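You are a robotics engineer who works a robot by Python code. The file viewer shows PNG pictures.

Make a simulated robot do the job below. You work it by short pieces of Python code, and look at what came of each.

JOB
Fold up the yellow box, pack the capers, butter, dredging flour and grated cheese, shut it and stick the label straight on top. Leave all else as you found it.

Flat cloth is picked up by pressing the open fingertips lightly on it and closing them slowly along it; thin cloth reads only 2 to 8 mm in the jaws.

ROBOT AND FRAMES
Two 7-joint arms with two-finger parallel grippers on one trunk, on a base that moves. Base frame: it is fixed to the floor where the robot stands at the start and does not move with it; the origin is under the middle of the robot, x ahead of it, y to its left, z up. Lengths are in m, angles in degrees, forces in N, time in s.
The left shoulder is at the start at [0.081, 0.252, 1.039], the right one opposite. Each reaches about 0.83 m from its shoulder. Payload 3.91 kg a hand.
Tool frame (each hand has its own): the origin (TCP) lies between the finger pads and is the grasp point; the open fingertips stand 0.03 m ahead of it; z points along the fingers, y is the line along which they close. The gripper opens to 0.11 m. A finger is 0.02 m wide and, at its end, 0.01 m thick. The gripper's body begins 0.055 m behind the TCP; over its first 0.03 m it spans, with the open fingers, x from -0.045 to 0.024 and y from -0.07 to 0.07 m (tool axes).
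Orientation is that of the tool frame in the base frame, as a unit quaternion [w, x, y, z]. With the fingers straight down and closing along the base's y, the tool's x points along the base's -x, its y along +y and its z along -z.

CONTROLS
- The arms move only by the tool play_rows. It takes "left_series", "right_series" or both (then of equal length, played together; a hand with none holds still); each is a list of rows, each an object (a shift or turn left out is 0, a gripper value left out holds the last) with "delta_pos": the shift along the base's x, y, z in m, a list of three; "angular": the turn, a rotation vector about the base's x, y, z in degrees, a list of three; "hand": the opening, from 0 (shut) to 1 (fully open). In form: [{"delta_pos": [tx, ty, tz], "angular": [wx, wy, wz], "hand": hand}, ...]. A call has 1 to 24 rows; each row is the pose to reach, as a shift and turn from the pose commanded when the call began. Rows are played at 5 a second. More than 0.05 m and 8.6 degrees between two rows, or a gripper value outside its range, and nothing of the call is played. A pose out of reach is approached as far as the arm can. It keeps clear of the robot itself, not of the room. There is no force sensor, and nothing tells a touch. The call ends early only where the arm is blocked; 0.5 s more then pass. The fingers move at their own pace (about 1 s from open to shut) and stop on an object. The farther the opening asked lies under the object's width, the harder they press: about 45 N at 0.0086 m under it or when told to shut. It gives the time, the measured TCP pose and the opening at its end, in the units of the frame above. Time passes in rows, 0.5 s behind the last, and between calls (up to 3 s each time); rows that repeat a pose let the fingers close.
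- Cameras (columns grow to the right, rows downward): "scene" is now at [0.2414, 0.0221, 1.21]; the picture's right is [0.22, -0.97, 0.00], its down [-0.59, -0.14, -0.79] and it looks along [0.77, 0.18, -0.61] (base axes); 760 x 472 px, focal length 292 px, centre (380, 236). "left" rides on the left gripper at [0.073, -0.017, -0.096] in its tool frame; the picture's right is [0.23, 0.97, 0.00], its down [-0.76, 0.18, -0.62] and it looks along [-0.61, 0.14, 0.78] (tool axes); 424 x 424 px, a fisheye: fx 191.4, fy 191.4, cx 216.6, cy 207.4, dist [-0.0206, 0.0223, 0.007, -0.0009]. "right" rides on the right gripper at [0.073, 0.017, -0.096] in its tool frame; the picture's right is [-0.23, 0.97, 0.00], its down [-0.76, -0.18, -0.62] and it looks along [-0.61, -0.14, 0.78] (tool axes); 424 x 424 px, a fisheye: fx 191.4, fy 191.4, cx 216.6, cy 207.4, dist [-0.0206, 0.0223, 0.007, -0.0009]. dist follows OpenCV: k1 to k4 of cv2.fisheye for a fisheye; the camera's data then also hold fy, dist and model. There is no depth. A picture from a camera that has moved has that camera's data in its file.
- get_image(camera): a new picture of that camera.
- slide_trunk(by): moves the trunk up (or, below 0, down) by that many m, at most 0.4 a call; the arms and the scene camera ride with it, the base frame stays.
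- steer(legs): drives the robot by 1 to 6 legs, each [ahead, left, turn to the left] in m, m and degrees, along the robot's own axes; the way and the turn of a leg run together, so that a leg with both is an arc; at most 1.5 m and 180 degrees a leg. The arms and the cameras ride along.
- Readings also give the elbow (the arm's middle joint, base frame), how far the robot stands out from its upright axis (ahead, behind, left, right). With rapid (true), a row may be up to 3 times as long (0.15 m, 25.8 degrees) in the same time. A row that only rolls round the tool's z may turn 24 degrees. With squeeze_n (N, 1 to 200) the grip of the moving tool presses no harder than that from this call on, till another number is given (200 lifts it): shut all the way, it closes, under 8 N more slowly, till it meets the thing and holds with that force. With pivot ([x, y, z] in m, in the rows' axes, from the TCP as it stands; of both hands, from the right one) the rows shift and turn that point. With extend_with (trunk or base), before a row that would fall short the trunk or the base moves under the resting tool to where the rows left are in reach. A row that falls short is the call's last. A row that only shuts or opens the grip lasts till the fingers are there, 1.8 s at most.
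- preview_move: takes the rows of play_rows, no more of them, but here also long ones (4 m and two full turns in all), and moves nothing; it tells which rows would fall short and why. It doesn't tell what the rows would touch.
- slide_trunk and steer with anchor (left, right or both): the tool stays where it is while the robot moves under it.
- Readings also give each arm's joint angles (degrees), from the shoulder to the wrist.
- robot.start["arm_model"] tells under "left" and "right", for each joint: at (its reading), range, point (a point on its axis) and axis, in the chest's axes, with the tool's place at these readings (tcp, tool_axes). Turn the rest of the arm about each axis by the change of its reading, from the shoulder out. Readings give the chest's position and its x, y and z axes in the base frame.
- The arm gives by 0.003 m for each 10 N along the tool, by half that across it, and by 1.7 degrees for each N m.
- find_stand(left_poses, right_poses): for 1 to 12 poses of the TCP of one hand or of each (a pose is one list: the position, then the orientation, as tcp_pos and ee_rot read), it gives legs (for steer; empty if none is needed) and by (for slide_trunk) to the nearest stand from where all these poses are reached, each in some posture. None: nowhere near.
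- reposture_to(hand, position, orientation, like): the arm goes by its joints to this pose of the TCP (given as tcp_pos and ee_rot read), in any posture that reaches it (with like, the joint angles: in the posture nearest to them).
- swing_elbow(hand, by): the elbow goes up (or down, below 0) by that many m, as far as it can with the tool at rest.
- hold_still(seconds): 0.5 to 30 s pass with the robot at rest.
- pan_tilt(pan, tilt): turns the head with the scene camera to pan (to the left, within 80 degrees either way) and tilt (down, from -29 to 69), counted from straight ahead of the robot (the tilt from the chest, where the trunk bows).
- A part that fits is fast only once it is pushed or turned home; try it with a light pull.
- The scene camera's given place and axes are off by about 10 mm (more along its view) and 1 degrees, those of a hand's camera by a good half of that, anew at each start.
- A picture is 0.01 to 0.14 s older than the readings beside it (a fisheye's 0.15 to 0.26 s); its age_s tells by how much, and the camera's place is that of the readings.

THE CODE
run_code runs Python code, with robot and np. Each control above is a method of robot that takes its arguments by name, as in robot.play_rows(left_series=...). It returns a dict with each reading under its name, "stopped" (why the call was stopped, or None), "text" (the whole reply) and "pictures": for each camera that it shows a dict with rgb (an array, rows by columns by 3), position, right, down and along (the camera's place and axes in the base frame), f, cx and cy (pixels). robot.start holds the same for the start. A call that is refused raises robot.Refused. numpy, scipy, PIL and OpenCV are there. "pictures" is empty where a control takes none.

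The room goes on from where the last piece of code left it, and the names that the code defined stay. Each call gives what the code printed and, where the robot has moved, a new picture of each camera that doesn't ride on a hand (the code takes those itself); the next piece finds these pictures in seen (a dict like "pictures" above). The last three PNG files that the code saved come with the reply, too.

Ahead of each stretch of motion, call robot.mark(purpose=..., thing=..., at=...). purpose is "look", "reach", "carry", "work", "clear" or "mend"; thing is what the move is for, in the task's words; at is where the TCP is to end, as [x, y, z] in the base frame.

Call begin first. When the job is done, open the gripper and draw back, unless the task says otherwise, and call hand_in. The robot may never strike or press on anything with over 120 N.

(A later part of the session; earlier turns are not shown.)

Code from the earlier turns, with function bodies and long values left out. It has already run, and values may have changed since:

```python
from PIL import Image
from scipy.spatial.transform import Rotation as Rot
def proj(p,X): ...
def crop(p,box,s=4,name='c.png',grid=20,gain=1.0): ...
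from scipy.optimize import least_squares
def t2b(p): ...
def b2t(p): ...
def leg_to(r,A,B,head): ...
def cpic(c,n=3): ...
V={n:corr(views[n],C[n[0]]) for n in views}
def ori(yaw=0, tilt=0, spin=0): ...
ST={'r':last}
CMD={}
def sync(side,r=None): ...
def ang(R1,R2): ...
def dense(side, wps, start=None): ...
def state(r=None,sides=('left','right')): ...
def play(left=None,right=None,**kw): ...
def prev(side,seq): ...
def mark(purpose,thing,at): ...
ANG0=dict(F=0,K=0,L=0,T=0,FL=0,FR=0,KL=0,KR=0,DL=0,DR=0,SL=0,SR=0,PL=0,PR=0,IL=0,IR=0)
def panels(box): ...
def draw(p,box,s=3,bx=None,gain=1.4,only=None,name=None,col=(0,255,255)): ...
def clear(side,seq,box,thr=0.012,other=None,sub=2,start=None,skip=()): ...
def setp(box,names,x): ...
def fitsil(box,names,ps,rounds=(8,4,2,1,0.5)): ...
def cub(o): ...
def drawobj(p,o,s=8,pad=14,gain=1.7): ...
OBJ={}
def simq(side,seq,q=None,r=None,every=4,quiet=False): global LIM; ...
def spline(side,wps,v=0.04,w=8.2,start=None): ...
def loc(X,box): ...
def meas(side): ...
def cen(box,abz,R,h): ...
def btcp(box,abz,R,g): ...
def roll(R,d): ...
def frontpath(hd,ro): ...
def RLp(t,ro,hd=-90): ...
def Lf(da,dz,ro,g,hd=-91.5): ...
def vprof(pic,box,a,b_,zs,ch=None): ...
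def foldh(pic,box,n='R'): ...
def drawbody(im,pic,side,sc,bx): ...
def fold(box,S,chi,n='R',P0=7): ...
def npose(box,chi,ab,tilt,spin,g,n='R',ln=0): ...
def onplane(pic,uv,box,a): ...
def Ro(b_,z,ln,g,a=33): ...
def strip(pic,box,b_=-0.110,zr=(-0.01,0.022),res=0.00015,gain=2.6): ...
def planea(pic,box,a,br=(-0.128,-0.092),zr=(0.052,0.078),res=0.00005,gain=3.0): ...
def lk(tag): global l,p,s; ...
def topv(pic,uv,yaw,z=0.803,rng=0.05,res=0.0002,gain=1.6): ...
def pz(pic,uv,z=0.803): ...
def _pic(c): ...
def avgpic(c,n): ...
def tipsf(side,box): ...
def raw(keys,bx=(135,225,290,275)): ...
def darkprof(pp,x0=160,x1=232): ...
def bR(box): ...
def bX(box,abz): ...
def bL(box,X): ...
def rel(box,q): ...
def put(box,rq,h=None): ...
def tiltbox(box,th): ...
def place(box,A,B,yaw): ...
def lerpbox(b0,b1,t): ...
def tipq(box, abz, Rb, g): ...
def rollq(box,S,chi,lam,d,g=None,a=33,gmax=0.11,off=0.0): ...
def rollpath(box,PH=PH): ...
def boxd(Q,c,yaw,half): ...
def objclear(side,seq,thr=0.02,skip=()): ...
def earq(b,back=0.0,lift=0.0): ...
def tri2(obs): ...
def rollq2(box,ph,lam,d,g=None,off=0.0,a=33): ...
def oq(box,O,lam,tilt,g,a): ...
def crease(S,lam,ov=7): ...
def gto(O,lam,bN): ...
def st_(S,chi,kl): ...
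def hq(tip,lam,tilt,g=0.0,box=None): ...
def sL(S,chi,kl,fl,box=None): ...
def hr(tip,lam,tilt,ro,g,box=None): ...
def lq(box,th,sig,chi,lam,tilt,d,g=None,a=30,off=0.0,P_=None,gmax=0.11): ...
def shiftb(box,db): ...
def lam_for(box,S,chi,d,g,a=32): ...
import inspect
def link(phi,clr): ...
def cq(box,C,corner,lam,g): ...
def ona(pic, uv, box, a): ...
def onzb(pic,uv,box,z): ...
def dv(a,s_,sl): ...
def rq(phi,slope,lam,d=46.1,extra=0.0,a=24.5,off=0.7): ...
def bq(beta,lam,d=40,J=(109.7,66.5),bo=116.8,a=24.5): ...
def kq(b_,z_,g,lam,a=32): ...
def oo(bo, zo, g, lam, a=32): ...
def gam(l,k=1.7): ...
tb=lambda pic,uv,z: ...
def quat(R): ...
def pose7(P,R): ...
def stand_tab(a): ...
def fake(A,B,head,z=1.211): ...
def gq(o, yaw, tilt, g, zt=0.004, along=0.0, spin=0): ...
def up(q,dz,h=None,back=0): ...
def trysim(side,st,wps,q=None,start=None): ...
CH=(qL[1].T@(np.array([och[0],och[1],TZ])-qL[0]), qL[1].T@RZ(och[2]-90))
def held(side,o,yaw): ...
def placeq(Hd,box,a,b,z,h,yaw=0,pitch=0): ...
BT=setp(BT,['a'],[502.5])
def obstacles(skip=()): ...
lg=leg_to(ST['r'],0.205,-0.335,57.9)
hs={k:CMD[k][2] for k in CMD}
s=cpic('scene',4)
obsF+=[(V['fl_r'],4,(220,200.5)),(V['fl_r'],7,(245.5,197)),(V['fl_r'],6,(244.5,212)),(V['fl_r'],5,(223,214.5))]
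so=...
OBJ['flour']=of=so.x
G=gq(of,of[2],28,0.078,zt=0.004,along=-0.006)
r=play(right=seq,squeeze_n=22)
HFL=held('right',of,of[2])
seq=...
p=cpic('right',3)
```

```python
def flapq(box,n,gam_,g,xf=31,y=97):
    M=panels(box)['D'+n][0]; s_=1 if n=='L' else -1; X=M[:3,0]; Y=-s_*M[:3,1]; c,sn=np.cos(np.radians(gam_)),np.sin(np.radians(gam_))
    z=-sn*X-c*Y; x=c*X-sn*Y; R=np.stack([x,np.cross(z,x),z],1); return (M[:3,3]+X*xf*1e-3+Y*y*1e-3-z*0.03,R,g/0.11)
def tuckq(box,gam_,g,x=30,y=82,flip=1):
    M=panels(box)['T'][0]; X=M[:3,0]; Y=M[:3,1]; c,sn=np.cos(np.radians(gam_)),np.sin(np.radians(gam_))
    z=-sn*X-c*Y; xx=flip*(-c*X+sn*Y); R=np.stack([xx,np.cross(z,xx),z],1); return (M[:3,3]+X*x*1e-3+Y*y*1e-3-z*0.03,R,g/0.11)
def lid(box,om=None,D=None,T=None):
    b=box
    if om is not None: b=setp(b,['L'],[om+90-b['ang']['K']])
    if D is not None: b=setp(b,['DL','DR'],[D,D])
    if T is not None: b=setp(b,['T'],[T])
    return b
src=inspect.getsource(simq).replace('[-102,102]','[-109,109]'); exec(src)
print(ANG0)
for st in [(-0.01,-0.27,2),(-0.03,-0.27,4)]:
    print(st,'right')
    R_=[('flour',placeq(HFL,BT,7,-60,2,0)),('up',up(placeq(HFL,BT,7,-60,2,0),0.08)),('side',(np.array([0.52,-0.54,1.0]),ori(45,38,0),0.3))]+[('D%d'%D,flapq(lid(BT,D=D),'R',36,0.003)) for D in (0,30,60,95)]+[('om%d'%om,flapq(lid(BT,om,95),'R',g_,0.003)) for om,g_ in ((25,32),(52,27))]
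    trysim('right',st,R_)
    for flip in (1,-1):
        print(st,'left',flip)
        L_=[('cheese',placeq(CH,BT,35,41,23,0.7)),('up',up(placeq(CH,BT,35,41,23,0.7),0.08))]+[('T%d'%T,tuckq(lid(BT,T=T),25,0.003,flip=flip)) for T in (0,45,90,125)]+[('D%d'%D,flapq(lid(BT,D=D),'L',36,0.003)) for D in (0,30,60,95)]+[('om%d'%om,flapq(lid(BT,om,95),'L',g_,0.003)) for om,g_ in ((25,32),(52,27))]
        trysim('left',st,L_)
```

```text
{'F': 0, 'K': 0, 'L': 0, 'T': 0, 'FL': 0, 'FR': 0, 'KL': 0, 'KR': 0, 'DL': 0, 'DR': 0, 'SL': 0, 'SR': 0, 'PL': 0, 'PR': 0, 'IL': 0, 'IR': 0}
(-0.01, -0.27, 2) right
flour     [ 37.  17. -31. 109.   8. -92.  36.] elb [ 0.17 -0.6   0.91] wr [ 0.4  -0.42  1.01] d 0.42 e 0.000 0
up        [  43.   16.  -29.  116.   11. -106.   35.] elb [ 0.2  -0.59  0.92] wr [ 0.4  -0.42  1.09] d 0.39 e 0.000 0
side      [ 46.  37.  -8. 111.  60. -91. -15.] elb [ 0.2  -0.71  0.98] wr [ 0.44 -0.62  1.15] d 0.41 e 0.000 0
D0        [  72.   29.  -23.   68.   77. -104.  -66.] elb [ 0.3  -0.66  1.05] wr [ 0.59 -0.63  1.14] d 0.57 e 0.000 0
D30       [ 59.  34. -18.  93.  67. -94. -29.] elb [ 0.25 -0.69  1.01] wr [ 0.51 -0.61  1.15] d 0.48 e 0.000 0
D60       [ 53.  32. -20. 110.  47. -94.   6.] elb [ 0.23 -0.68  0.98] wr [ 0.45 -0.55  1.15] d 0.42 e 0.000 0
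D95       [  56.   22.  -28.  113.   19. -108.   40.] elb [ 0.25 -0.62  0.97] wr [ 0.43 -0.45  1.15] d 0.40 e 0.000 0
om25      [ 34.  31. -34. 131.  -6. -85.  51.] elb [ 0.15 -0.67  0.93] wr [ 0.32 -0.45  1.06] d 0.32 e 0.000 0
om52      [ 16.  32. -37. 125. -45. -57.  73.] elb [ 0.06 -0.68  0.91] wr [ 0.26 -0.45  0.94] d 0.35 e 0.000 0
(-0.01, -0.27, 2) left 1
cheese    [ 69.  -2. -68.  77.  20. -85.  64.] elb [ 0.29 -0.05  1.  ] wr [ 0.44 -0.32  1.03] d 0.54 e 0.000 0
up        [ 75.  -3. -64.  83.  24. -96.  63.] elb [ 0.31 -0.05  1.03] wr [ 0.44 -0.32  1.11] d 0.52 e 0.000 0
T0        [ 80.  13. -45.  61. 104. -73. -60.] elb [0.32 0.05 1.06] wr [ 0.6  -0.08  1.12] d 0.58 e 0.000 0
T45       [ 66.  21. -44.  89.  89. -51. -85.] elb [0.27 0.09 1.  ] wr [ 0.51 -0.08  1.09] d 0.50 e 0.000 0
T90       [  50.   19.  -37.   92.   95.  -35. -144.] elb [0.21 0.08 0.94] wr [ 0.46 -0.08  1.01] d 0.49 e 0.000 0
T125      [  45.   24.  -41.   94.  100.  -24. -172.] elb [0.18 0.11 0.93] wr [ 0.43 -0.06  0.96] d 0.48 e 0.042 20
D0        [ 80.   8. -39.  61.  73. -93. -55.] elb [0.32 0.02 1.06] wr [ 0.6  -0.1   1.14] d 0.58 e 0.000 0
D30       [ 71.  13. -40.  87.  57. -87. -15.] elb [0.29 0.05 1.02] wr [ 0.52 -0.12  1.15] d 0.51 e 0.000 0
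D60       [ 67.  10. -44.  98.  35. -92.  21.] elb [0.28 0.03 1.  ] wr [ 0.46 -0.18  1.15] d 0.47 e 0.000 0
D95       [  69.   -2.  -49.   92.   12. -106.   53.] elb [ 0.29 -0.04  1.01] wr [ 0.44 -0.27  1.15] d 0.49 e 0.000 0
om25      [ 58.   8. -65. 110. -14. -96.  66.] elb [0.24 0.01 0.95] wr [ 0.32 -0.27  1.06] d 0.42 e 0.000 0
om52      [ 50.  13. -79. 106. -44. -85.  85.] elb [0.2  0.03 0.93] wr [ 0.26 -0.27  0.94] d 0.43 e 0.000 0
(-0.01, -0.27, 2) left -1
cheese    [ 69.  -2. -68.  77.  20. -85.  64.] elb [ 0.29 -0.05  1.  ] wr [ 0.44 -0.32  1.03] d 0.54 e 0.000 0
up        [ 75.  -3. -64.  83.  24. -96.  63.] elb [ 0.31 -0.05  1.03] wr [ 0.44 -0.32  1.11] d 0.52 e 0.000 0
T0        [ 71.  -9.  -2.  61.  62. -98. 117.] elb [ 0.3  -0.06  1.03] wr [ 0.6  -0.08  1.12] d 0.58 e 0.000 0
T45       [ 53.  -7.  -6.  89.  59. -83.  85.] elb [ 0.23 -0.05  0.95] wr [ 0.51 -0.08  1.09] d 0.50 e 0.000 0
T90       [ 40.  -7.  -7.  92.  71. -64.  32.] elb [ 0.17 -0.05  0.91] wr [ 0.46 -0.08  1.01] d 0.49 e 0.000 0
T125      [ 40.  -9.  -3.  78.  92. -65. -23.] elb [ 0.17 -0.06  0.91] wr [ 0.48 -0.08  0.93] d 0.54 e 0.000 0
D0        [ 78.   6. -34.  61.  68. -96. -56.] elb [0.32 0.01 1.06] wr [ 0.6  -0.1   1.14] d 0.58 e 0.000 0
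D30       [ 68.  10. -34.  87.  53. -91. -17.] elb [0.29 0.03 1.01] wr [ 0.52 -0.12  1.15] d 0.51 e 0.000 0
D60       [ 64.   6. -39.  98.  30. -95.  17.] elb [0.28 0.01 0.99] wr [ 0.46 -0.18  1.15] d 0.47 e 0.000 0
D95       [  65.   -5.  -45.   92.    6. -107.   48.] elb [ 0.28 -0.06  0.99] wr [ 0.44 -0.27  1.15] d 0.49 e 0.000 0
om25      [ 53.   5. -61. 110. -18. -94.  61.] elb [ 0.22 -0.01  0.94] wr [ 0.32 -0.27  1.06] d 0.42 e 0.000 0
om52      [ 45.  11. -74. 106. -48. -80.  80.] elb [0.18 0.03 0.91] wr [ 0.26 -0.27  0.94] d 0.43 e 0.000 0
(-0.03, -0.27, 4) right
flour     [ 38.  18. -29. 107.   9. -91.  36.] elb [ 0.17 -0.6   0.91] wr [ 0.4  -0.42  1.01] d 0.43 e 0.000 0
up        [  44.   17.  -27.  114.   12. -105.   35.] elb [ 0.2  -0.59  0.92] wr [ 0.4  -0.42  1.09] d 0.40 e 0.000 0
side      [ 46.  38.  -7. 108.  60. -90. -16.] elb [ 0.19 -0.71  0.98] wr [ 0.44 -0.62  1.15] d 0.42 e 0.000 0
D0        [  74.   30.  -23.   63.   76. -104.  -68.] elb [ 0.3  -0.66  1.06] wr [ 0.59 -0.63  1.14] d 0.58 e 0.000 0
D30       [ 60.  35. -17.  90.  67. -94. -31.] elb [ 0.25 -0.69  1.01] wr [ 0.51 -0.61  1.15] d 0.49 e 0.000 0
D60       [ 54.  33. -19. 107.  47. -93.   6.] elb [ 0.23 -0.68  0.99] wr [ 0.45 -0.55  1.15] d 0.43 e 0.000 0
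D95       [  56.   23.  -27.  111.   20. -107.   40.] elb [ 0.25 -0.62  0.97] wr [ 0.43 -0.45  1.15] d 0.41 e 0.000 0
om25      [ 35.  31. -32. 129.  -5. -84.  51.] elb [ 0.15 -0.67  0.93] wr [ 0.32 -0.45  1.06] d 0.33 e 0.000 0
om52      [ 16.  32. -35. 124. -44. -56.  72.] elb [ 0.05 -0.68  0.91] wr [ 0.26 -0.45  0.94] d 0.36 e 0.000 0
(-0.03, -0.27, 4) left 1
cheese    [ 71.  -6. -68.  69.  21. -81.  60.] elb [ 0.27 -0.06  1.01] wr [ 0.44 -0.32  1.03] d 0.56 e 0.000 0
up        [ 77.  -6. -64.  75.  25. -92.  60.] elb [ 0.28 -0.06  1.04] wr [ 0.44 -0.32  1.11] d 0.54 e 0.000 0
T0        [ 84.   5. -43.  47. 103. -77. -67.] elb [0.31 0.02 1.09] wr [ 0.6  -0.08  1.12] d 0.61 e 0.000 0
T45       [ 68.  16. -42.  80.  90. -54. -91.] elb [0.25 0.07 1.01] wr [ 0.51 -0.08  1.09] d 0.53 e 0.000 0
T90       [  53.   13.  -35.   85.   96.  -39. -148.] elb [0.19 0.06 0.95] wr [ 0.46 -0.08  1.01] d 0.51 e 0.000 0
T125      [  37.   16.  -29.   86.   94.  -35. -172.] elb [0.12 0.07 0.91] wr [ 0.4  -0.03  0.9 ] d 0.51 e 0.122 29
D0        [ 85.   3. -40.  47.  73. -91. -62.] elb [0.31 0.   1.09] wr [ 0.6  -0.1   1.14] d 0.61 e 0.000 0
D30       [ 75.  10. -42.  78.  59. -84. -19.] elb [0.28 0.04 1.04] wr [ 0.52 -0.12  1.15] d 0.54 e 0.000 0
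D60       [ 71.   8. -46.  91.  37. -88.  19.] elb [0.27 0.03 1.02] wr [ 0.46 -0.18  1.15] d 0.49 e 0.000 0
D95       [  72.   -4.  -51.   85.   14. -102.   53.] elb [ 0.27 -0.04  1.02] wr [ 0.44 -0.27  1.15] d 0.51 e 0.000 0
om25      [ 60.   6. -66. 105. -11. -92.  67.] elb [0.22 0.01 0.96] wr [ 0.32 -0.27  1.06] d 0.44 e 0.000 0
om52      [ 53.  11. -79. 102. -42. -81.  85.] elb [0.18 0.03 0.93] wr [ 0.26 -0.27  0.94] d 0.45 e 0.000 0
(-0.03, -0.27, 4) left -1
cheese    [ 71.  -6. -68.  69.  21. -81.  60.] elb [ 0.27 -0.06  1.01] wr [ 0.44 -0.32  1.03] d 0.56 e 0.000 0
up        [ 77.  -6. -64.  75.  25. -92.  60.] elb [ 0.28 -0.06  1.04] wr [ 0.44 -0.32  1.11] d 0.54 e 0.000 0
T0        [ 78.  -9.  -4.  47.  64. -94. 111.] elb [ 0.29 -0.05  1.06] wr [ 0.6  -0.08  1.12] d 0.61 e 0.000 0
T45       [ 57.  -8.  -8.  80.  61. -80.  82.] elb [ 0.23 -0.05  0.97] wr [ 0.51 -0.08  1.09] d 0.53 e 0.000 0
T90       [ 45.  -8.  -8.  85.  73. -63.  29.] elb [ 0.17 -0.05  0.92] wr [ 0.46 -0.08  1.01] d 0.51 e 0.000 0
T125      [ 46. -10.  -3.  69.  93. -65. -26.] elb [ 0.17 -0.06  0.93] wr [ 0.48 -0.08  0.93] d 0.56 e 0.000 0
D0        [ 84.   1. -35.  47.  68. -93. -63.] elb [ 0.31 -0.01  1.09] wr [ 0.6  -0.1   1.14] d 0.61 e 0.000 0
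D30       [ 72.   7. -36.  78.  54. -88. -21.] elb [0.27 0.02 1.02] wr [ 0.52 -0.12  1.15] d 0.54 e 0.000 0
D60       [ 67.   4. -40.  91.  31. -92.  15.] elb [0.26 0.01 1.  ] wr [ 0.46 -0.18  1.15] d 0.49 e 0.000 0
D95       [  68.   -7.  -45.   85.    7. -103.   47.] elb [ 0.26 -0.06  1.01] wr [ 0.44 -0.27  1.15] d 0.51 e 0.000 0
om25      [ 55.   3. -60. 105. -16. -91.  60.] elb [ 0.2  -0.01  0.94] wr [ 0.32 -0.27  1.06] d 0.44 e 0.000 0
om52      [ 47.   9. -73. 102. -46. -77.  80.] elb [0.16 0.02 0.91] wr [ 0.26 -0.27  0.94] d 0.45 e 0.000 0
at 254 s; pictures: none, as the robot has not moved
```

```python
lg=leg_to(ST['r'],-0.015,-0.26,48.6+3); print(lg)
hs={k:CMD[k][2] for k in CMD}
Pq=placeq(HFL,BT,7,-59.5,2.0,0.38)
mark('carry','dredging flour',Pq[0])
r=robot.steer(legs=[lg]); ST['r']=r; print(r['stopped'],r['robot x, y, heading'],np.round(b2t(list(r['robot x, y, heading'][:2])+[0]),3))
for k in hs: sync(k); CMD[k][2]=hs[k]
state()
seq=spline('right',[(np.array([0.505,-0.62,0.93]),ori(-12,36,0),0.38),(np.array([0.485,-0.50,0.933]),ori(-3,34,0),0.38),(Pq[0]+[-0.004,0.0,0.058],Pq[1],0.38)],v=0.04)
clear('right',[(q[0],q[1],0.49) for q in seq]+[(Pq[0],Pq[1],0.53)],BT,0.015,start=(CMD['right'][0],CMD['right'][1],0.49)); simq('right',seq)
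for q in seq: print(np.round([loc(q[0]+q[1]@(HFL[0]+HFL[1]@np.array([x,y,0])),BT)*1e3 for x,y in ((-0.05,-0.027),(-0.05,0.027),(0.05,-0.027),(0.05,0.027))]).tolist())
```

```text
[-0.21377686322116182, 0.09919646633621902, -6.199999999999996]
None [0.1892, -0.1834, 51.5] [-0.012 -0.263  0.   ]
left tcp [0.3519 0.0791 0.9902] err mm [0. 0. 0.] deg [0. 0. 0.] gap 0.0883 q [50.3, 77.8, -39.7, 143.9, 51.3, -78.6, 63.2] elbow [0.066 0.321 1.138]
right tcp [ 0.5967 -0.7421  0.9196] err mm [0. 0. 0.] deg [0. 0. 0.] gap 0.0537 q [48.0, 36.9, -4.6, 85.2, 21.3, -83.3, 28.0] elbow [ 0.209 -0.698  0.986]
t 256.2 stopped None out [0.621, 0.28, 0.644, 0.56] chest [ 0.012 -0.259  1.211]
9 [ 0.485 -0.422  0.897] f-:SR 8 f-:PR 8 f-:IR 8
10 [ 0.489 -0.422  0.839] f-:FR 8 f-:KR 13 f-:SR 11 f-:PR 4 f-:IR 4 body:F 12 body:FR 11 body:SR 8 body:PR 8 body:IR 8 f+:base 5 f+:table 8 f-:base 5 f-:table 8
3 [ 0.507 -0.628  0.93 ] [ 31.  37.  -4. 117.  23. -90.  32.] elbow [ 0.14 -0.7   0.95] wrist [ 0.4  -0.6   1.08] 
7 [ 0.485 -0.487  0.932] [  38.   27.  -20.  124.   17. -101.   35.] elbow [ 0.18 -0.64  0.93] wrist [ 0.38 -0.48  1.09] 
9 [ 0.485 -0.422  0.897] [  41.   20.  -29.  117.   13. -102.   37.] elbow [ 0.19 -0.6   0.92] wrist [ 0.4  -0.42  1.07] 
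elbow most right -0.707
[[34.0, -368.0, 83.0], [55.0, -318.0, 83.0], [126.0, -406.0, 93.0], [147.0, -356.0, 93.0]]
[[10.0, -342.0, 85.0], [28.0, -291.0, 85.0], [104.0, -375.0, 97.0], [122.0, -324.0, 97.0]]
[[-9.0, -315.0, 87.0], [5.0, -263.0, 87.0], [86.0, -342.0, 100.0], [101.0, -290.0, 100.0]]
[[-22.0, -286.0, 89.0], [-11.0, -233.0, 89.0], [75.0, -307.0, 103.0], [86.0, -254.0, 103.0]]
[[-31.0, -254.0, 90.0], [-22.0, -201.0, 90.0], [67.0, -271.0, 103.0], [76.0, -217.0, 104.0]]
[[-38.0, -219.0, 92.0], [-31.0, -166.0, 92.0], [61.0, -231.0, 104.0], [67.0, -178.0, 104.0]]
[[-42.0, -184.0, 93.0], [-38.0, -130.0, 93.0], [57.0, -191.0, 104.0], [61.0, -137.0, 104.0]]
[[-44.0, -151.0, 92.0], [-42.0, -97.0, 92.0], [56.0, -154.0, 101.0], [58.0, -100.0, 101.0]]
[[-45.0, -118.0, 80.0], [-45.0, -64.0, 80.0], [54.0, -120.0, 84.0], [55.0, -66.0, 84.0]]
[[-47.0, -87.0, 60.0], [-47.0, -33.0, 60.0], [53.0, -87.0, 60.0], [53.0, -33.0, 60.0]]
at 256 s; pictures: scene
```

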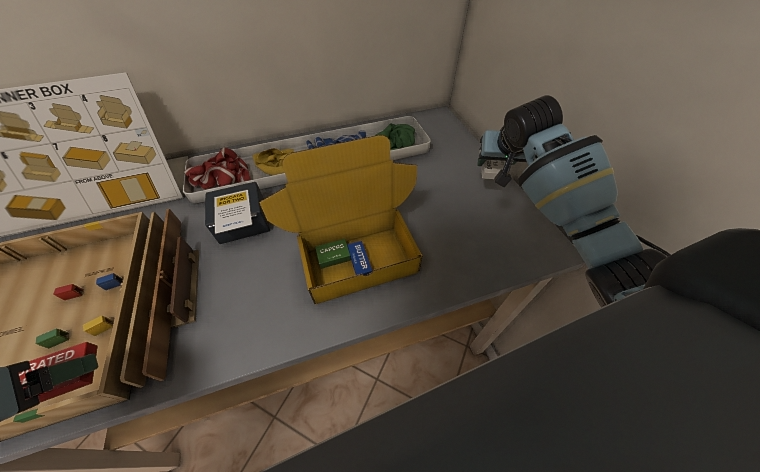

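```python
seq=spline('right',[(np.array([0.50,-0.62,0.93]),ori(-12,36,0),0.38),(np.array([0.478,-0.495,0.933]),ori(-3,34,0),0.38),(Pq[0]+[-0.005,0.0,0.068],Pq[1],0.38)],v=0.04)
mark('carry','dredging flour',Pq[0]); play(right=seq)
p=cpic('right',6); V['fl_r3']=p; draw(p,BT,s=2,name='c3.png',gain=1.7); s=cpic('scene',3)
```

```text
right tcp [ 0.4839 -0.4239  0.9096] err mm [ 0.3 -1.7  2.5] deg [-0.1 -0.3  0.1] gap 0.0537 q [41.3, 19.3, -27.7, 117.7, 12.9, -104.0, 36.4] elbow [ 0.193 -0.597  0.914]
t 258.7 stopped None out [0.511, 0.28, 0.644, 0.42] chest [ 0.011 -0.259  1.211]
at 259 s; pictures: scene, c3.png
```

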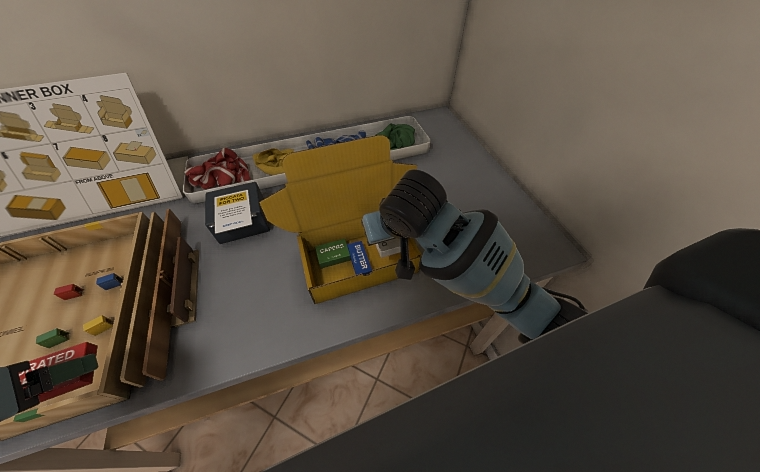

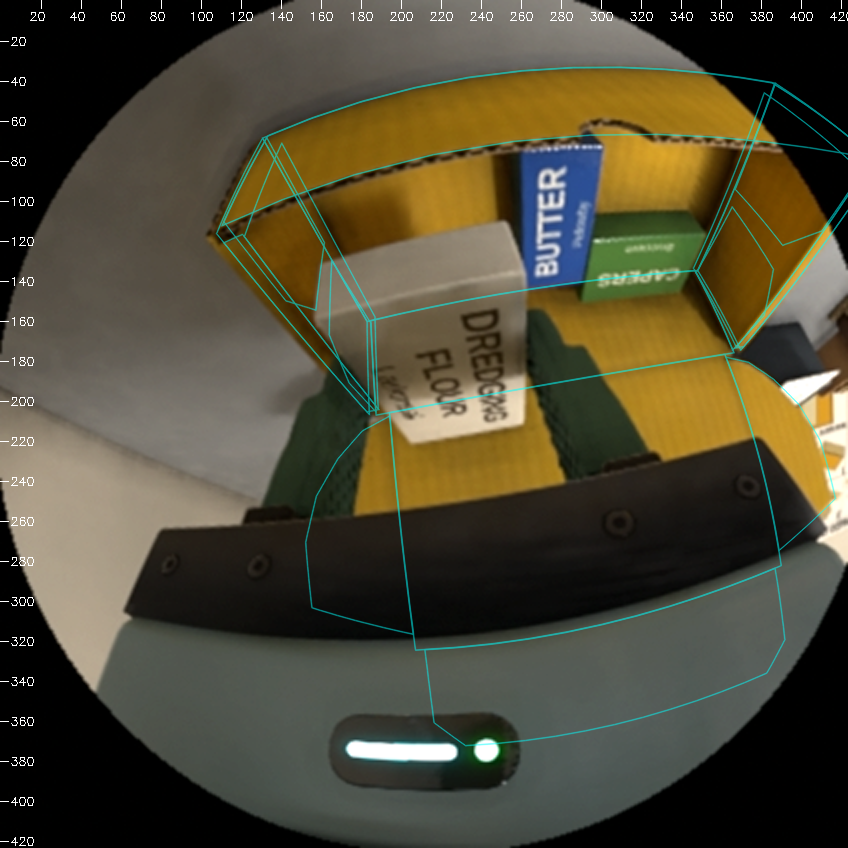

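```python
print([onzb(p,uv,BT,22.5).tolist() for uv in [(260,73),(262.5,140),(300,73),(291,141),(297,120),(352,115),(347,142),(291,150)]])
Pq=placeq(HFL,BT,7,-59,0.8,0.38)
seq=dense('right',[(Pq[0]+[-0.001,0,0.012],Pq[1],0.38,0.03),(Pq[0],Pq[1],0.38,0.02)])+[(Pq[0],Pq[1],0.545)]
mark('carry','dredging flour',Pq[0]); play(right=seq)
FR_=flapq(BT,'R',36,0.036); preR=up(FR_,0.0,back=0.05)
sr=spline('right',[(Pq[0]+[-0.004,0.001,0.068],ori(0,31,0),0.545),(np.array([0.485,-0.50,0.975]),ori(35,36,0),0.45),(np.array([0.535,-0.545,1.03]),ori(68,38,0),0.35),preR],v=0.04)
print(len(sr),np.round(preR[0],3)); clear('right',sr+[FR_],BT,0.018); simq('right',sr+[FR_]); prev('right',sr+[FR_])
CH[0][1]=0; Pc=placeq(CH,BT,35,41,23.0,0.7)
sl_=spline('left',[(np.array([0.43,-0.13,0.96]),ori(-6,33,0),0.7),(np.array([0.49,-0.27,0.94]),ori(-2,31,0),0.7),(Pc[0]+[-0.006,0,0.05],Pc[1],0.7)],v=0.04)
print(len(sl_)); clear('left',[(q[0],q[1],0.8) for q in sl_]+[(Pc[0],Pc[1],0.85)],BT,0.018); simq('left',sl_+[Pc]); prev('left',sl_+[Pc])
for q in sl_: print(np.round([loc(q[0]+q[1]@(CH[0]+CH[1]@np.array([x,y,0])),BT)*1e3 for x,y in ((-0.022,-0.044),(0.022,0.044))]).tolist())
```

```text
[[-44.0, -18.4, 22.5], [34.7, -18.1, 22.5], [-41.2, 14.3, 22.5], [42.9, 14.7, 22.5], [11.8, 17.5, 22.5], [9.4, 83.9, 22.5], [55.8, 95.6, 22.5], [59.2, 16.9, 22.5]]
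right tcp [ 0.488  -0.4226  0.8375] err mm [-0.5 -0.8 -0.4] deg [-0.1 -0.3  0.1] gap 0.0598 q [35.9, 19.5, -29.5, 110.4, 9.4, -91.9, 36.4] elbow [ 0.167 -0.596  0.905]
t 259.9 stopped None out [0.516, 0.28, 0.645, 0.421] chest [ 0.011 -0.258  1.211]
13 [ 0.585 -0.547  1.028]
0 [ 0.486 -0.421  0.882] f-:FR 9 f-:KR 13 f-:SR 11 f-:PR 4 f-:IR 4
1 [ 0.485 -0.421  0.912] f-:FR 17 f-:SR 16 f-:PR 9 f-:IR 9
13 [ 0.583 -0.517  0.987] f+:DR 16 f-:DR 17
3 [ 0.485 -0.454  0.947] [ 40.  29. -20. 123.  29. -96.  21.] elbow [ 0.18 -0.65  0.94] wrist [ 0.39 -0.49  1.1 ] 
7 [ 0.5   -0.526  1.007] [ 45.  42.  -8. 114.  67. -90. -16.] elbow [ 0.19 -0.72  0.99] wrist [ 0.43 -0.61  1.16] 
11 [ 0.565 -0.546  1.029] [  69.   38.  -19.   78.   81. -104.  -56.] elbow [ 0.28 -0.69  1.05] wrist [ 0.56 -0.66  1.18] 
13 [ 0.583 -0.517  0.987] [  72.   32.  -25.   67.   79. -103.  -66.] elbow [ 0.3  -0.66  1.05] wrist [ 0.59 -0.63  1.14] 
elbow most right -0.724
every row is in reach
12
11 [ 0.521 -0.322  0.911] f+:PL 16 f+:IL 16
12 [ 0.527 -0.322  0.861] f+:KL 9 f+:SL 11 f+:PL 4 f+:IL 4
3 [ 0.402 -0.059  0.97 ] [ 61.  43. -53. 136.  35. -99.  62.] elbow [0.19 0.21 1.02] wrist [ 0.3  -0.05  1.13] 
7 [ 0.457 -0.197  0.952] [  68.   18.  -63.  115.   26. -102.   63.] elbow [0.27 0.08 1.  ] wrist [ 0.36 -0.19  1.11] 
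11 [ 0.521 -0.322  0.911] [ 73.  -5. -66.  79.  23. -91.  63.] elbow [ 0.29 -0.05  1.02] wrist [ 0.43 -0.32  1.08] 
12 [ 0.527 -0.322  0.861] [ 70.  -5. -69.  72.  21. -84.  63.] elbow [ 0.28 -0.05  1.01] wrist [ 0.44 -0.32  1.03] 
every row is in reach
[[-149.0, 361.0, 146.0], [-110.0, 451.0, 148.0]]
[[-137.0, 327.0, 141.0], [-95.0, 416.0, 144.0]]
[[-125.0, 293.0, 136.0], [-81.0, 381.0, 139.0]]
[[-113.0, 259.0, 131.0], [-66.0, 345.0, 135.0]]
[[-100.0, 225.0, 126.0], [-51.0, 310.0, 130.0]]
[[-87.0, 192.0, 121.0], [-36.0, 275.0, 125.0]]
[[-73.0, 157.0, 116.0], [-22.0, 241.0, 121.0]]
[[-58.0, 122.0, 113.0], [-9.0, 207.0, 117.0]]
[[-43.0, 88.0, 108.0], [5.0, 174.0, 112.0]]
[[-27.0, 56.0, 102.0], [19.0, 142.0, 106.0]]
[[-10.0, 25.0, 91.0], [35.0, 113.0, 93.0]]
[[7.0, -3.0, 73.0], [51.0, 85.0, 73.0]]
at 260 s; pictures: scene
```

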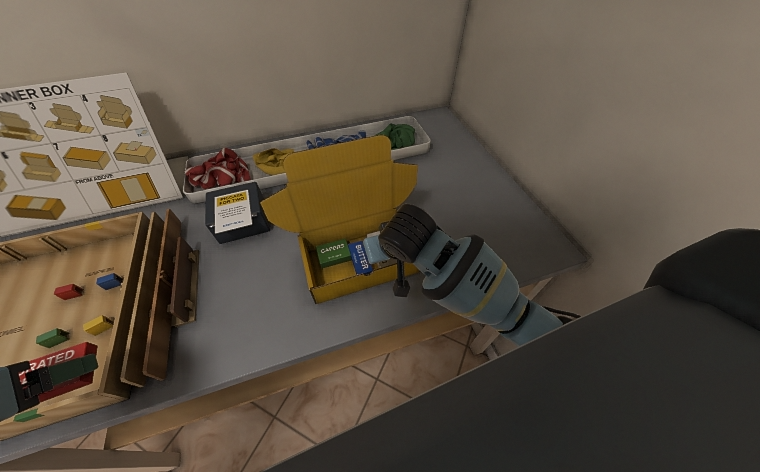

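```python
mark('carry','grated cheese',Pc[0]); play(left=[tuple(CMD['left'])]+sl_,right=sr)
l=cpic('left',6); V['ch_l3']=l; draw(l,BT,s=2,name='cl.png',gain=1.6); p=cpic('right',6); V['dr_r']=p; draw(p,BT,s=2,name='cr.png',gain=1.6); s=cpic('scene',3)
```

```text
left tcp [ 0.5185 -0.3245  0.9124] err mm [-2.2 -3.   1.1] deg [-0.4 -0.1 -0.4] gap 0.0883 q [73.2, -4.9, -66.9, 79.0, 23.1, -90.9, 63.6] elbow [ 0.292 -0.047  1.023]
right tcp [ 0.587  -0.5478  1.0268] err mm [ 1.8 -1.1 -0.8] deg [-0.2 -0.1  0. ] gap 0.0362 q [78.5, 37.2, -29.9, 64.6, 85.8, -104.7, -66.9] elbow [ 0.306 -0.684  1.091]
t 263.3 stopped None out [0.642, 0.28, 0.311, 0.522] chest [ 0.011 -0.259  1.211]
at 263 s; pictures: scene, cl.png, cr.png
```

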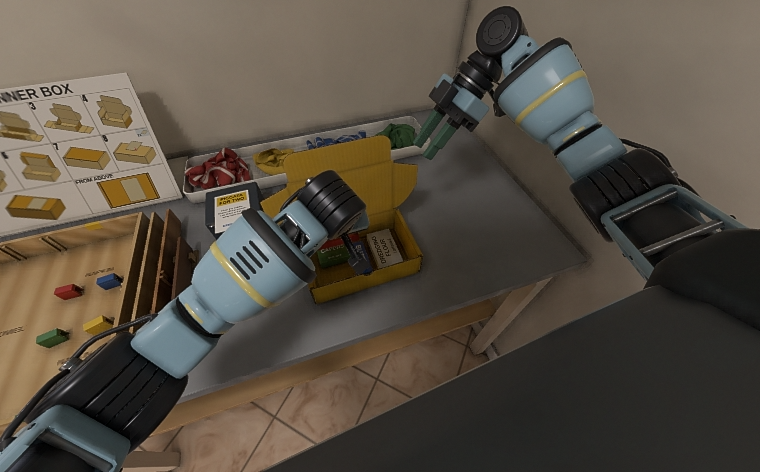

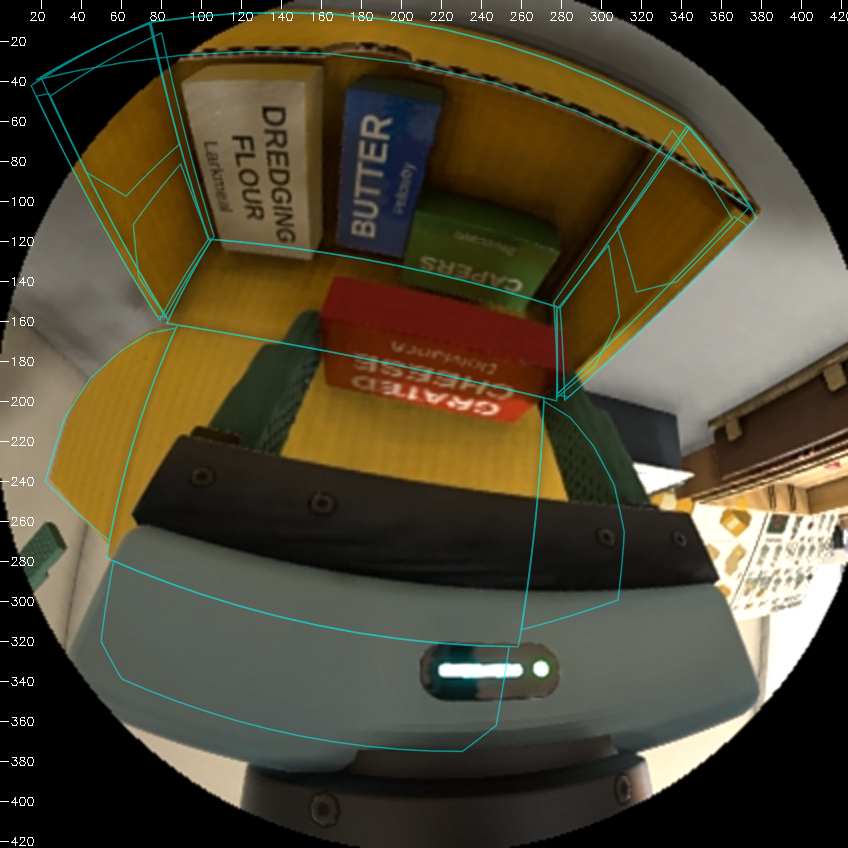

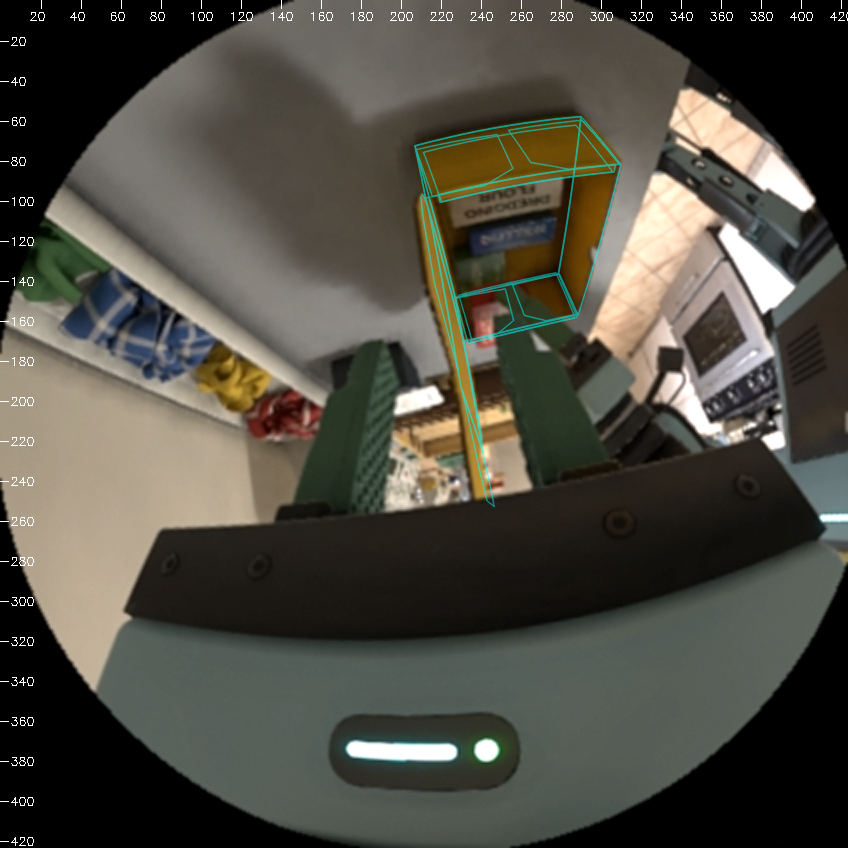

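```python
Pc=placeq(CH,BT,36,42,22.0,0.7)
seq=dense('left',[(Pc[0]+[-0.001,0,0.012],Pc[1],0.7,0.025),(Pc[0],Pc[1],0.7,0.02)])+[(Pc[0],Pc[1],0.86)]
mark('carry','grated cheese',Pc[0]); play(left=seq)
TQ=tuckq(BT,25,0.036,flip=-1); preT=up(TQ,0,back=0.045)
def sl2(R0,R1,u): return Rot.from_rotvec(Rot.from_matrix(R1@R0.T).as_rotvec()*u).as_matrix()@R0
R0=Pc[1]; print(ang(R0,TQ[1]))
sl_=spline('left',[(Pc[0]+[-0.008,0.0,0.052],R0,0.86),(np.array([0.49,-0.27,0.975]),sl2(R0,TQ[1],0.25),0.6),(np.array([0.50,-0.20,1.03]),sl2(R0,TQ[1],0.62),0.4),preT],v=0.04)
print(len(sl_),np.round(preT[0],3)); clear('left',sl_+[TQ],BT,0.018,other=CMD['right']); objclear('left',sl_,0.03); simq('left',sl_+[TQ]); prev('left',sl_+[TQ])
```

```text
left tcp [ 0.5275 -0.3215  0.8608] err mm [-0.2 -0.9  0.5] deg [-0.2 -0.1 -0.5] gap 0.0945 q [70.0, -5.5, -68.5, 72.3, 20.4, -83.5, 62.8] elbow [ 0.282 -0.051  1.006]
t 265.0 stopped None out [0.642, 0.28, 0.312, 0.522] chest [ 0.011 -0.258  1.211]
122.20472627577482
17 [ 0.587 -0.214  1.059]
0 [ 0.522 -0.321  0.901] f+:KL 12 f+:SL 11 f+:PL 5 f+:IL 5
1 [ 0.515 -0.318  0.926] f+:PL 14 f+:IL 14
17 [ 0.586 -0.255  1.04 ] f+:T 16 f-:T 16
3 [ 0.496 -0.29   0.959] [  71.   -2.  -53.   88.   33. -103.   72.] elbow [ 0.29 -0.03  1.01] wrist [ 0.44 -0.26  1.14] 
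7 [ 0.492 -0.229  1.005] [  69.    4.  -36.   91.   52. -109.   87.] elbow [0.29 0.01 1.01] wrist [ 0.48 -0.16  1.18] 
11 [ 0.505 -0.2    1.036] [  68.    4.  -22.   86.   66. -108.  104.] elbow [0.28 0.02 1.01] wrist [ 0.52 -0.08  1.18] 
15 [ 0.566 -0.208  1.056] [  71.   -1.  -11.   69.   70. -100.  115.] elbow [ 0.3  -0.    1.02] wrist [ 0.57 -0.04  1.15] 
17 [ 0.586 -0.255  1.04 ] [ 72.  -6. -11.  60.  69. -92. 116.] elbow [ 0.3  -0.03  1.03] wrist [ 0.59 -0.08  1.12] 
every row is in reach
at 265 s; pictures: scene
```

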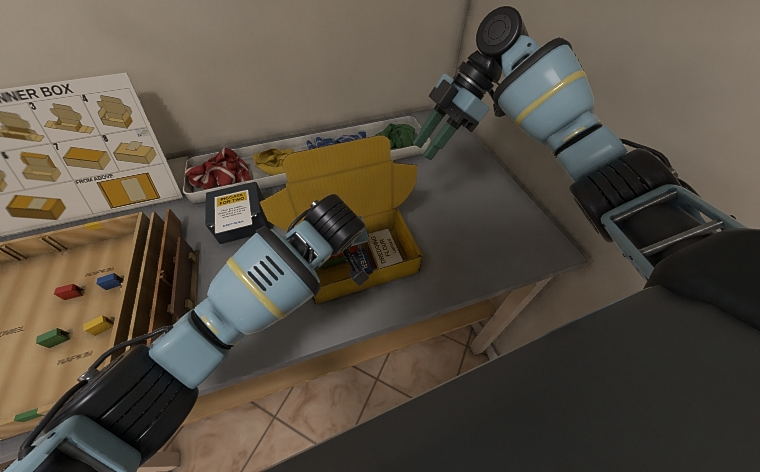

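```python
mark('reach','yellow box',TQ[0]); play(left=sl_)
l=cpic('left',6); V['t_l']=l; draw(l,BT,s=2,name='cl.png',gain=1.4); p=cpic('right',6); V['t_r']=p; draw(p,BT,s=3,bx=(130,40,350,280),name='cr.png',gain=1.6); s=cpic('scene',6); V['t_s']=s; draw(s,BT,s=5,bx=(245,120,445,320),name='c.png')
```

```text
left tcp [ 0.5862 -0.2172  1.0589] err mm [-0.9 -3.4  0.2] deg [0.3 0.  0.1] gap 0.0402 q [74.6, 4.2, -21.8, 62.8, 83.3, -87.9, 119.4] elbow [0.306 0.027 1.037]
t 269.2 stopped None out [0.665, 0.28, 0.333, 0.522] chest [ 0.011 -0.259  1.211]
at 269 s; pictures: scene, cl.png, cr.png, c.png
```

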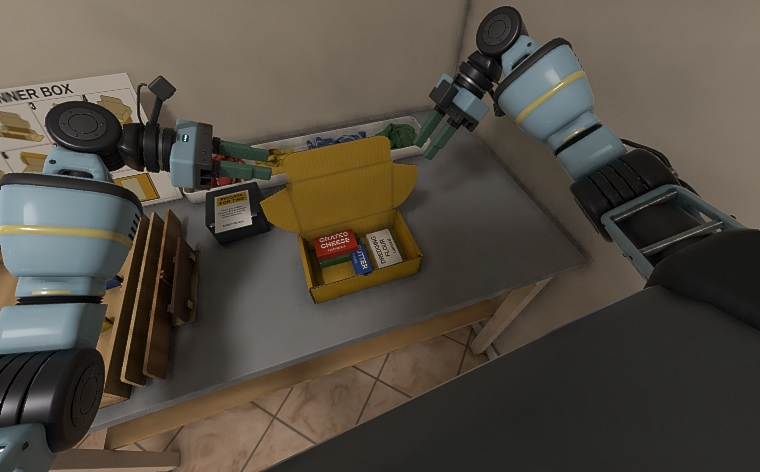

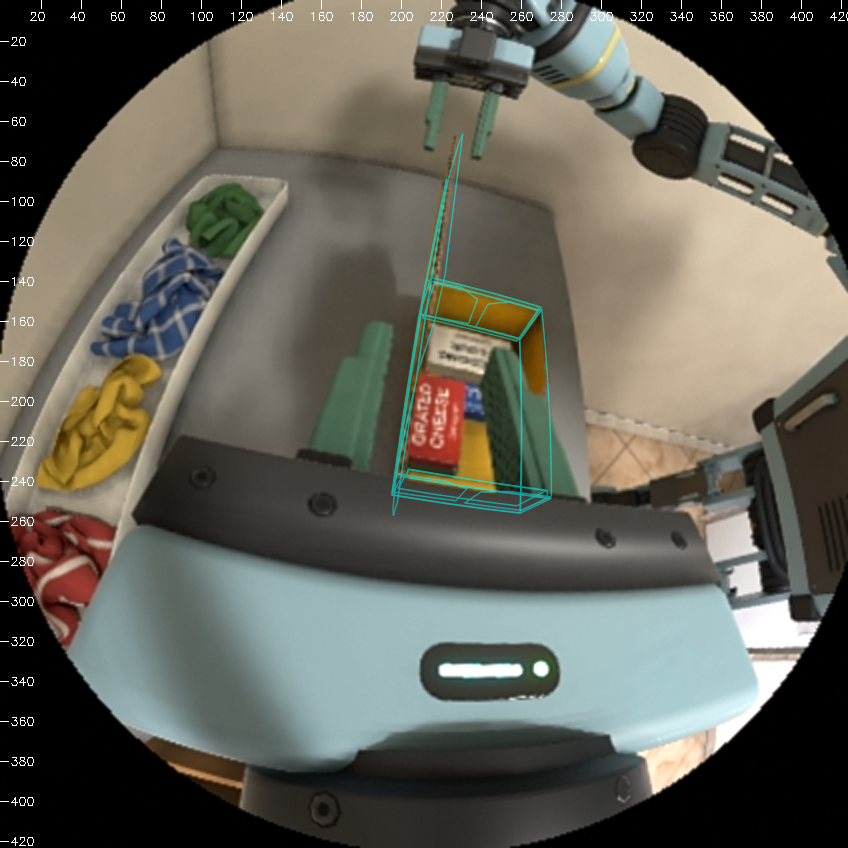

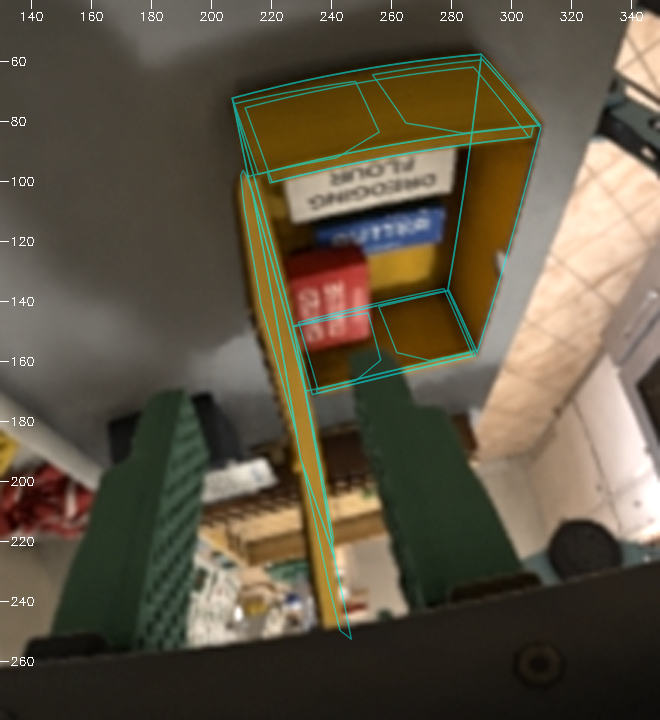

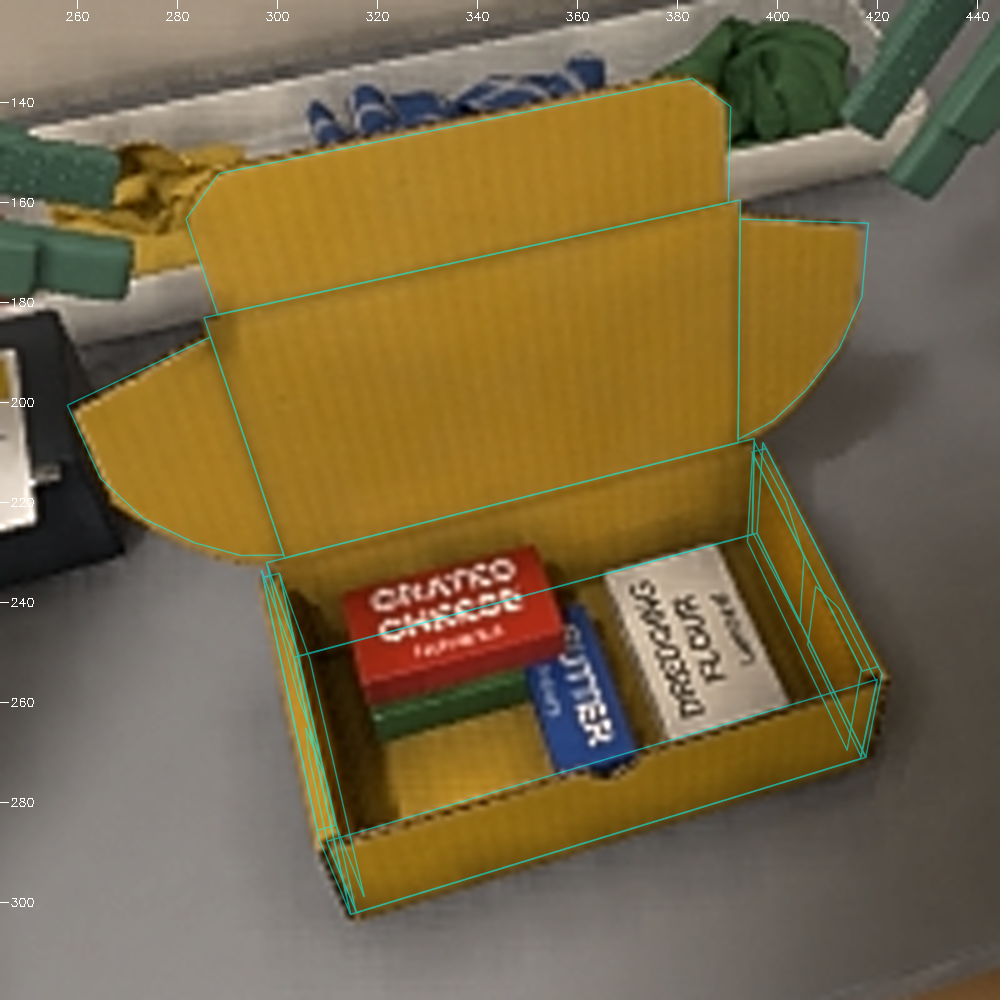

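```python
crop(gam(l,1.2),(180,50,290,260),s=5,name='cl.png',grid=10); crop(gam(p,1.4),(195,45,325,265),s=5,name='cr.png',grid=10)
BT2=fitsil(BT,['a','b','yaw','K','L','T'],[s])
print(BT2['c'],BT2['yaw'],BT2['ang'])
```

```text
{'a': 501.0, 'b': -363.0, 'yaw': -0.2, 'K': 84.9, 'L': 1.2, 'T': -1.0} cost 11729
[ 0.501  -0.363   0.8015] -0.2 {'K': np.float64(84.93902398131281), 'T': np.float64(-1.0), 'F': 89, 'FR': 90, 'KR': 90, 'SR': 90, 'PR': 90, 'IR': 90, 'KL': 90, 'FL': 90, 'L': np.float64(1.2238069795112907), 'SL': 90, 'IL': 90, 'PL': 90}
at 269 s; pictures: cl.png, cr.png
```

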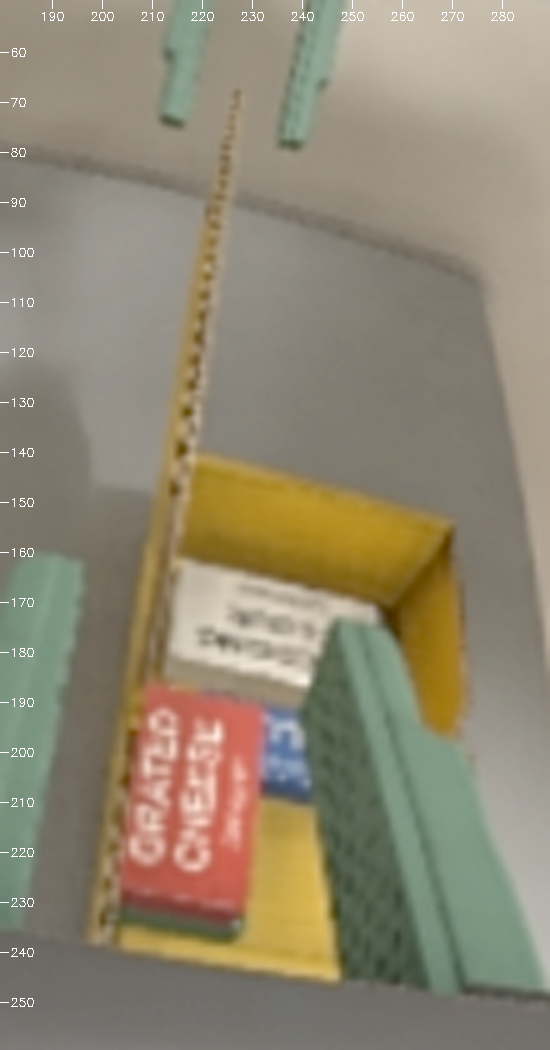

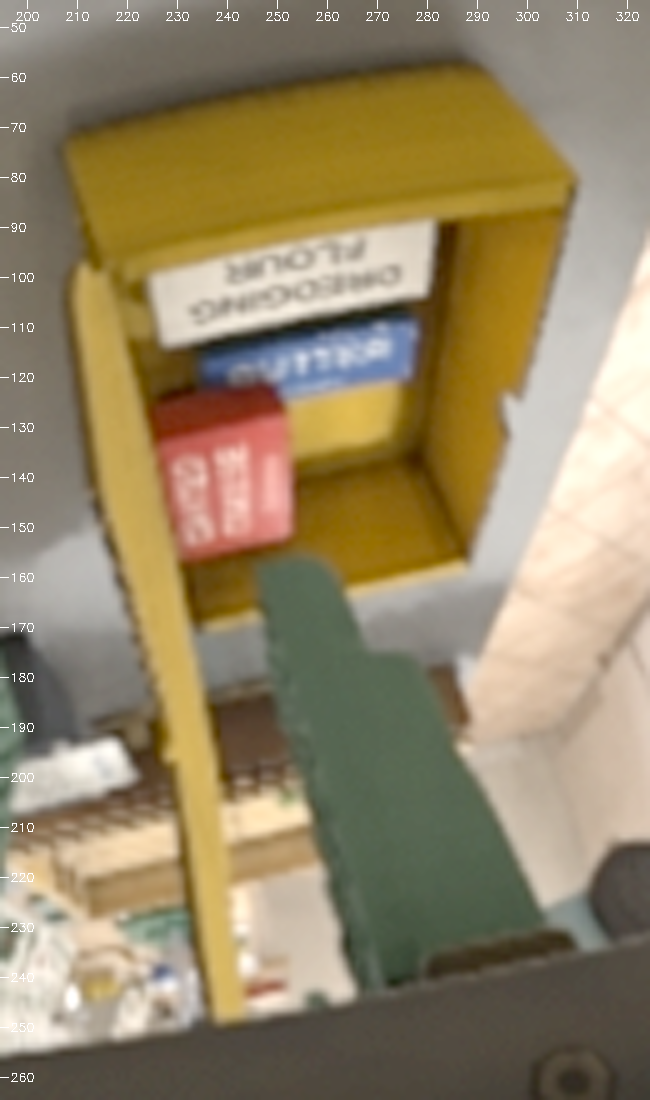

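```python
BT=setp(BT,['a','b','yaw','K','L','T'],[502.5,-363.3,-0.2,85.5,0.1,0])
OL=np.array([0.0008,0.0025,0.0])
def sh(q,d): return (q[0]+d,q[1],q[2])
TQ=sh(tuckq(BT,25,0.016,flip=-1),OL)
app=dense('left',[(TQ[0],TQ[1],TQ[2],0.02)])+[(TQ[0],TQ[1],0.0)]
Ts=np.linspace(0,126,16)[1:]; bxs=[lid(BT,T=T) for T in Ts]
rol=[sh(tuckq(b,25,0.0,flip=-1),OL) for b in bxs]
clear('left',app,BT,0.012,skip=('T',)); print('roll'); clear('left',[(q[0],q[1],0.025) for q in rol],bxs,0.014,skip=('T',),start=(TQ[0],TQ[1],0.025)); objclear('left',rol,0.03)
q=simq('left',app+rol); prev('left',app+rol)
E=rol[-1]; nT=-panels(bxs[-1])['T'][0][:3,2]; print('outer normal',np.round(nT,2))
rel_=[]; rb=[]
for g,back,T in [(0.012,0,104),(0.022,0,86),(0.033,0.002,72),(0.044,0.008,63),(0.05,0.03,60)]:
    rel_.append((E[0]+nT*(g-0.003)/2-E[1][:,2]*back,E[1],g/0.11)); rb.append(lid(BT,T=T))
print('release'); clear('left',rel_,rb,0.014,start=(E[0],E[1],0.025))
B60=lid(BT,T=60); FL_=sh(flapq(B60,'L',36,0.036),OL); preL=up(FL_,0,back=0.045)
sl_=spline('left',[(rel_[-1][0]+[0.01,0.03,0.02],sl2(E[1],FL_[1],0.4),0.42),preL],v=0.03,start=rel_[-1])
print('to flap',len(sl_),ang(E[1],FL_[1])); clear('left',sl_+[FL_],B60,0.018,start=rel_[-1]); simq('left',rel_+sl_+[FL_],q=q)
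```

```text
roll
12 [ 0.546 -0.252  0.986] f+:L 14
13 [ 0.548 -0.252  0.98 ] f+:L 11
14 [ 0.55  -0.252  0.975] body:DL 10 f+:L 8 f+:DL 13
obj 14 [ 0.55  -0.252  0.975] body:rack 18
3 [ 0.59  -0.252  1.039] [ 75.   0. -23.  57.  82. -85. 119.] elbow [ 0.31 -0.    1.04] wrist [ 0.6  -0.08  1.12] 
7 [ 0.566 -0.252  1.034] [ 62.   5. -25.  81.  75. -72. 100.] elbow [0.26 0.02 0.98] wrist [ 0.53 -0.08  1.1 ] 
11 [ 0.549 -0.252  1.016] [ 51.   7. -24.  91.  74. -57.  68.] elbow [0.21 0.03 0.94] wrist [ 0.48 -0.08  1.05] 
15 [ 0.544 -0.252  0.992] [ 44.   4. -22.  87.  89. -48.  17.] elbow [0.18 0.01 0.91] wrist [ 0.47 -0.08  0.98] 
18 [ 0.55  -0.252  0.975] [ 43.  -2. -15.  75. 104. -55. -27.] elbow [ 0.18 -0.02  0.91] wrist [ 0.48 -0.08  0.93] 
every row is in reach
outer normal [-0.52  0.    0.85]
release
0 [ 0.548 -0.252  0.978] body:DL 10 f+:L 8 f+:T 8 f+:DL 13 f-:T -1
1 [ 0.546 -0.252  0.983] body:DL 10 f+:L 8 f+:T 13 f+:DL 13 f-:T -1
2 [ 0.542 -0.25   0.987] body:DL 11 f+:L 8 f+:DL 13 f-:T -1
3 [ 0.537 -0.244  0.99 ] f+:L 10 f+:DL 13 f-:T -1
4 [ 0.527 -0.225  0.988] f-:T 12
to flap 12 93.13137034262348
1 [ 0.53  -0.209  0.997] f+:DL 18
2 [ 0.532 -0.203  1.002] f+:DL 16
3 [ 0.535 -0.197  1.005] f+:DL 16
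4 [ 0.538 -0.194  1.009] f+:DL 17
5 [ 0.542 -0.191  1.011] f+:DL 16
6 [ 0.548 -0.188  1.014] f+:DL 14
7 [ 0.554 -0.186  1.017] f+:DL 11
8 [ 0.562 -0.184  1.019] f+:DL 10
9 [ 0.57  -0.182  1.021] f+:DL 14
12 [ 0.586 -0.207  0.987] f+:DL 17 f-:DL 16
3 [ 0.537 -0.244  0.99 ] [ 41.  -0. -16.  81. 102. -54. -22.] elbow [ 0.17 -0.01  0.91] wrist [ 0.47 -0.07  0.95] 
7 [ 0.532 -0.203  1.002] [ 50.  10. -19.  81. 100. -68. -25.] elbow [0.21 0.05 0.94] wrist [ 0.5  -0.02  1.01] 
11 [ 0.548 -0.188  1.014] [ 66.  14. -28.  74.  93. -82. -34.] elbow [0.27 0.07 1.  ] wrist [ 0.55 -0.01  1.09] 
15 [ 0.579 -0.181  1.022] [ 82.  12. -40.  61.  83. -92. -50.] elbow [0.32 0.06 1.08] wrist [ 0.59 -0.05  1.16] 
17 [ 0.586 -0.207  0.987] [ 83.   7. -45.  56.  78. -89. -55.] elbow [0.32 0.03 1.08] wrist [ 0.6  -0.1   1.14]
at 269 s; pictures: scene
```

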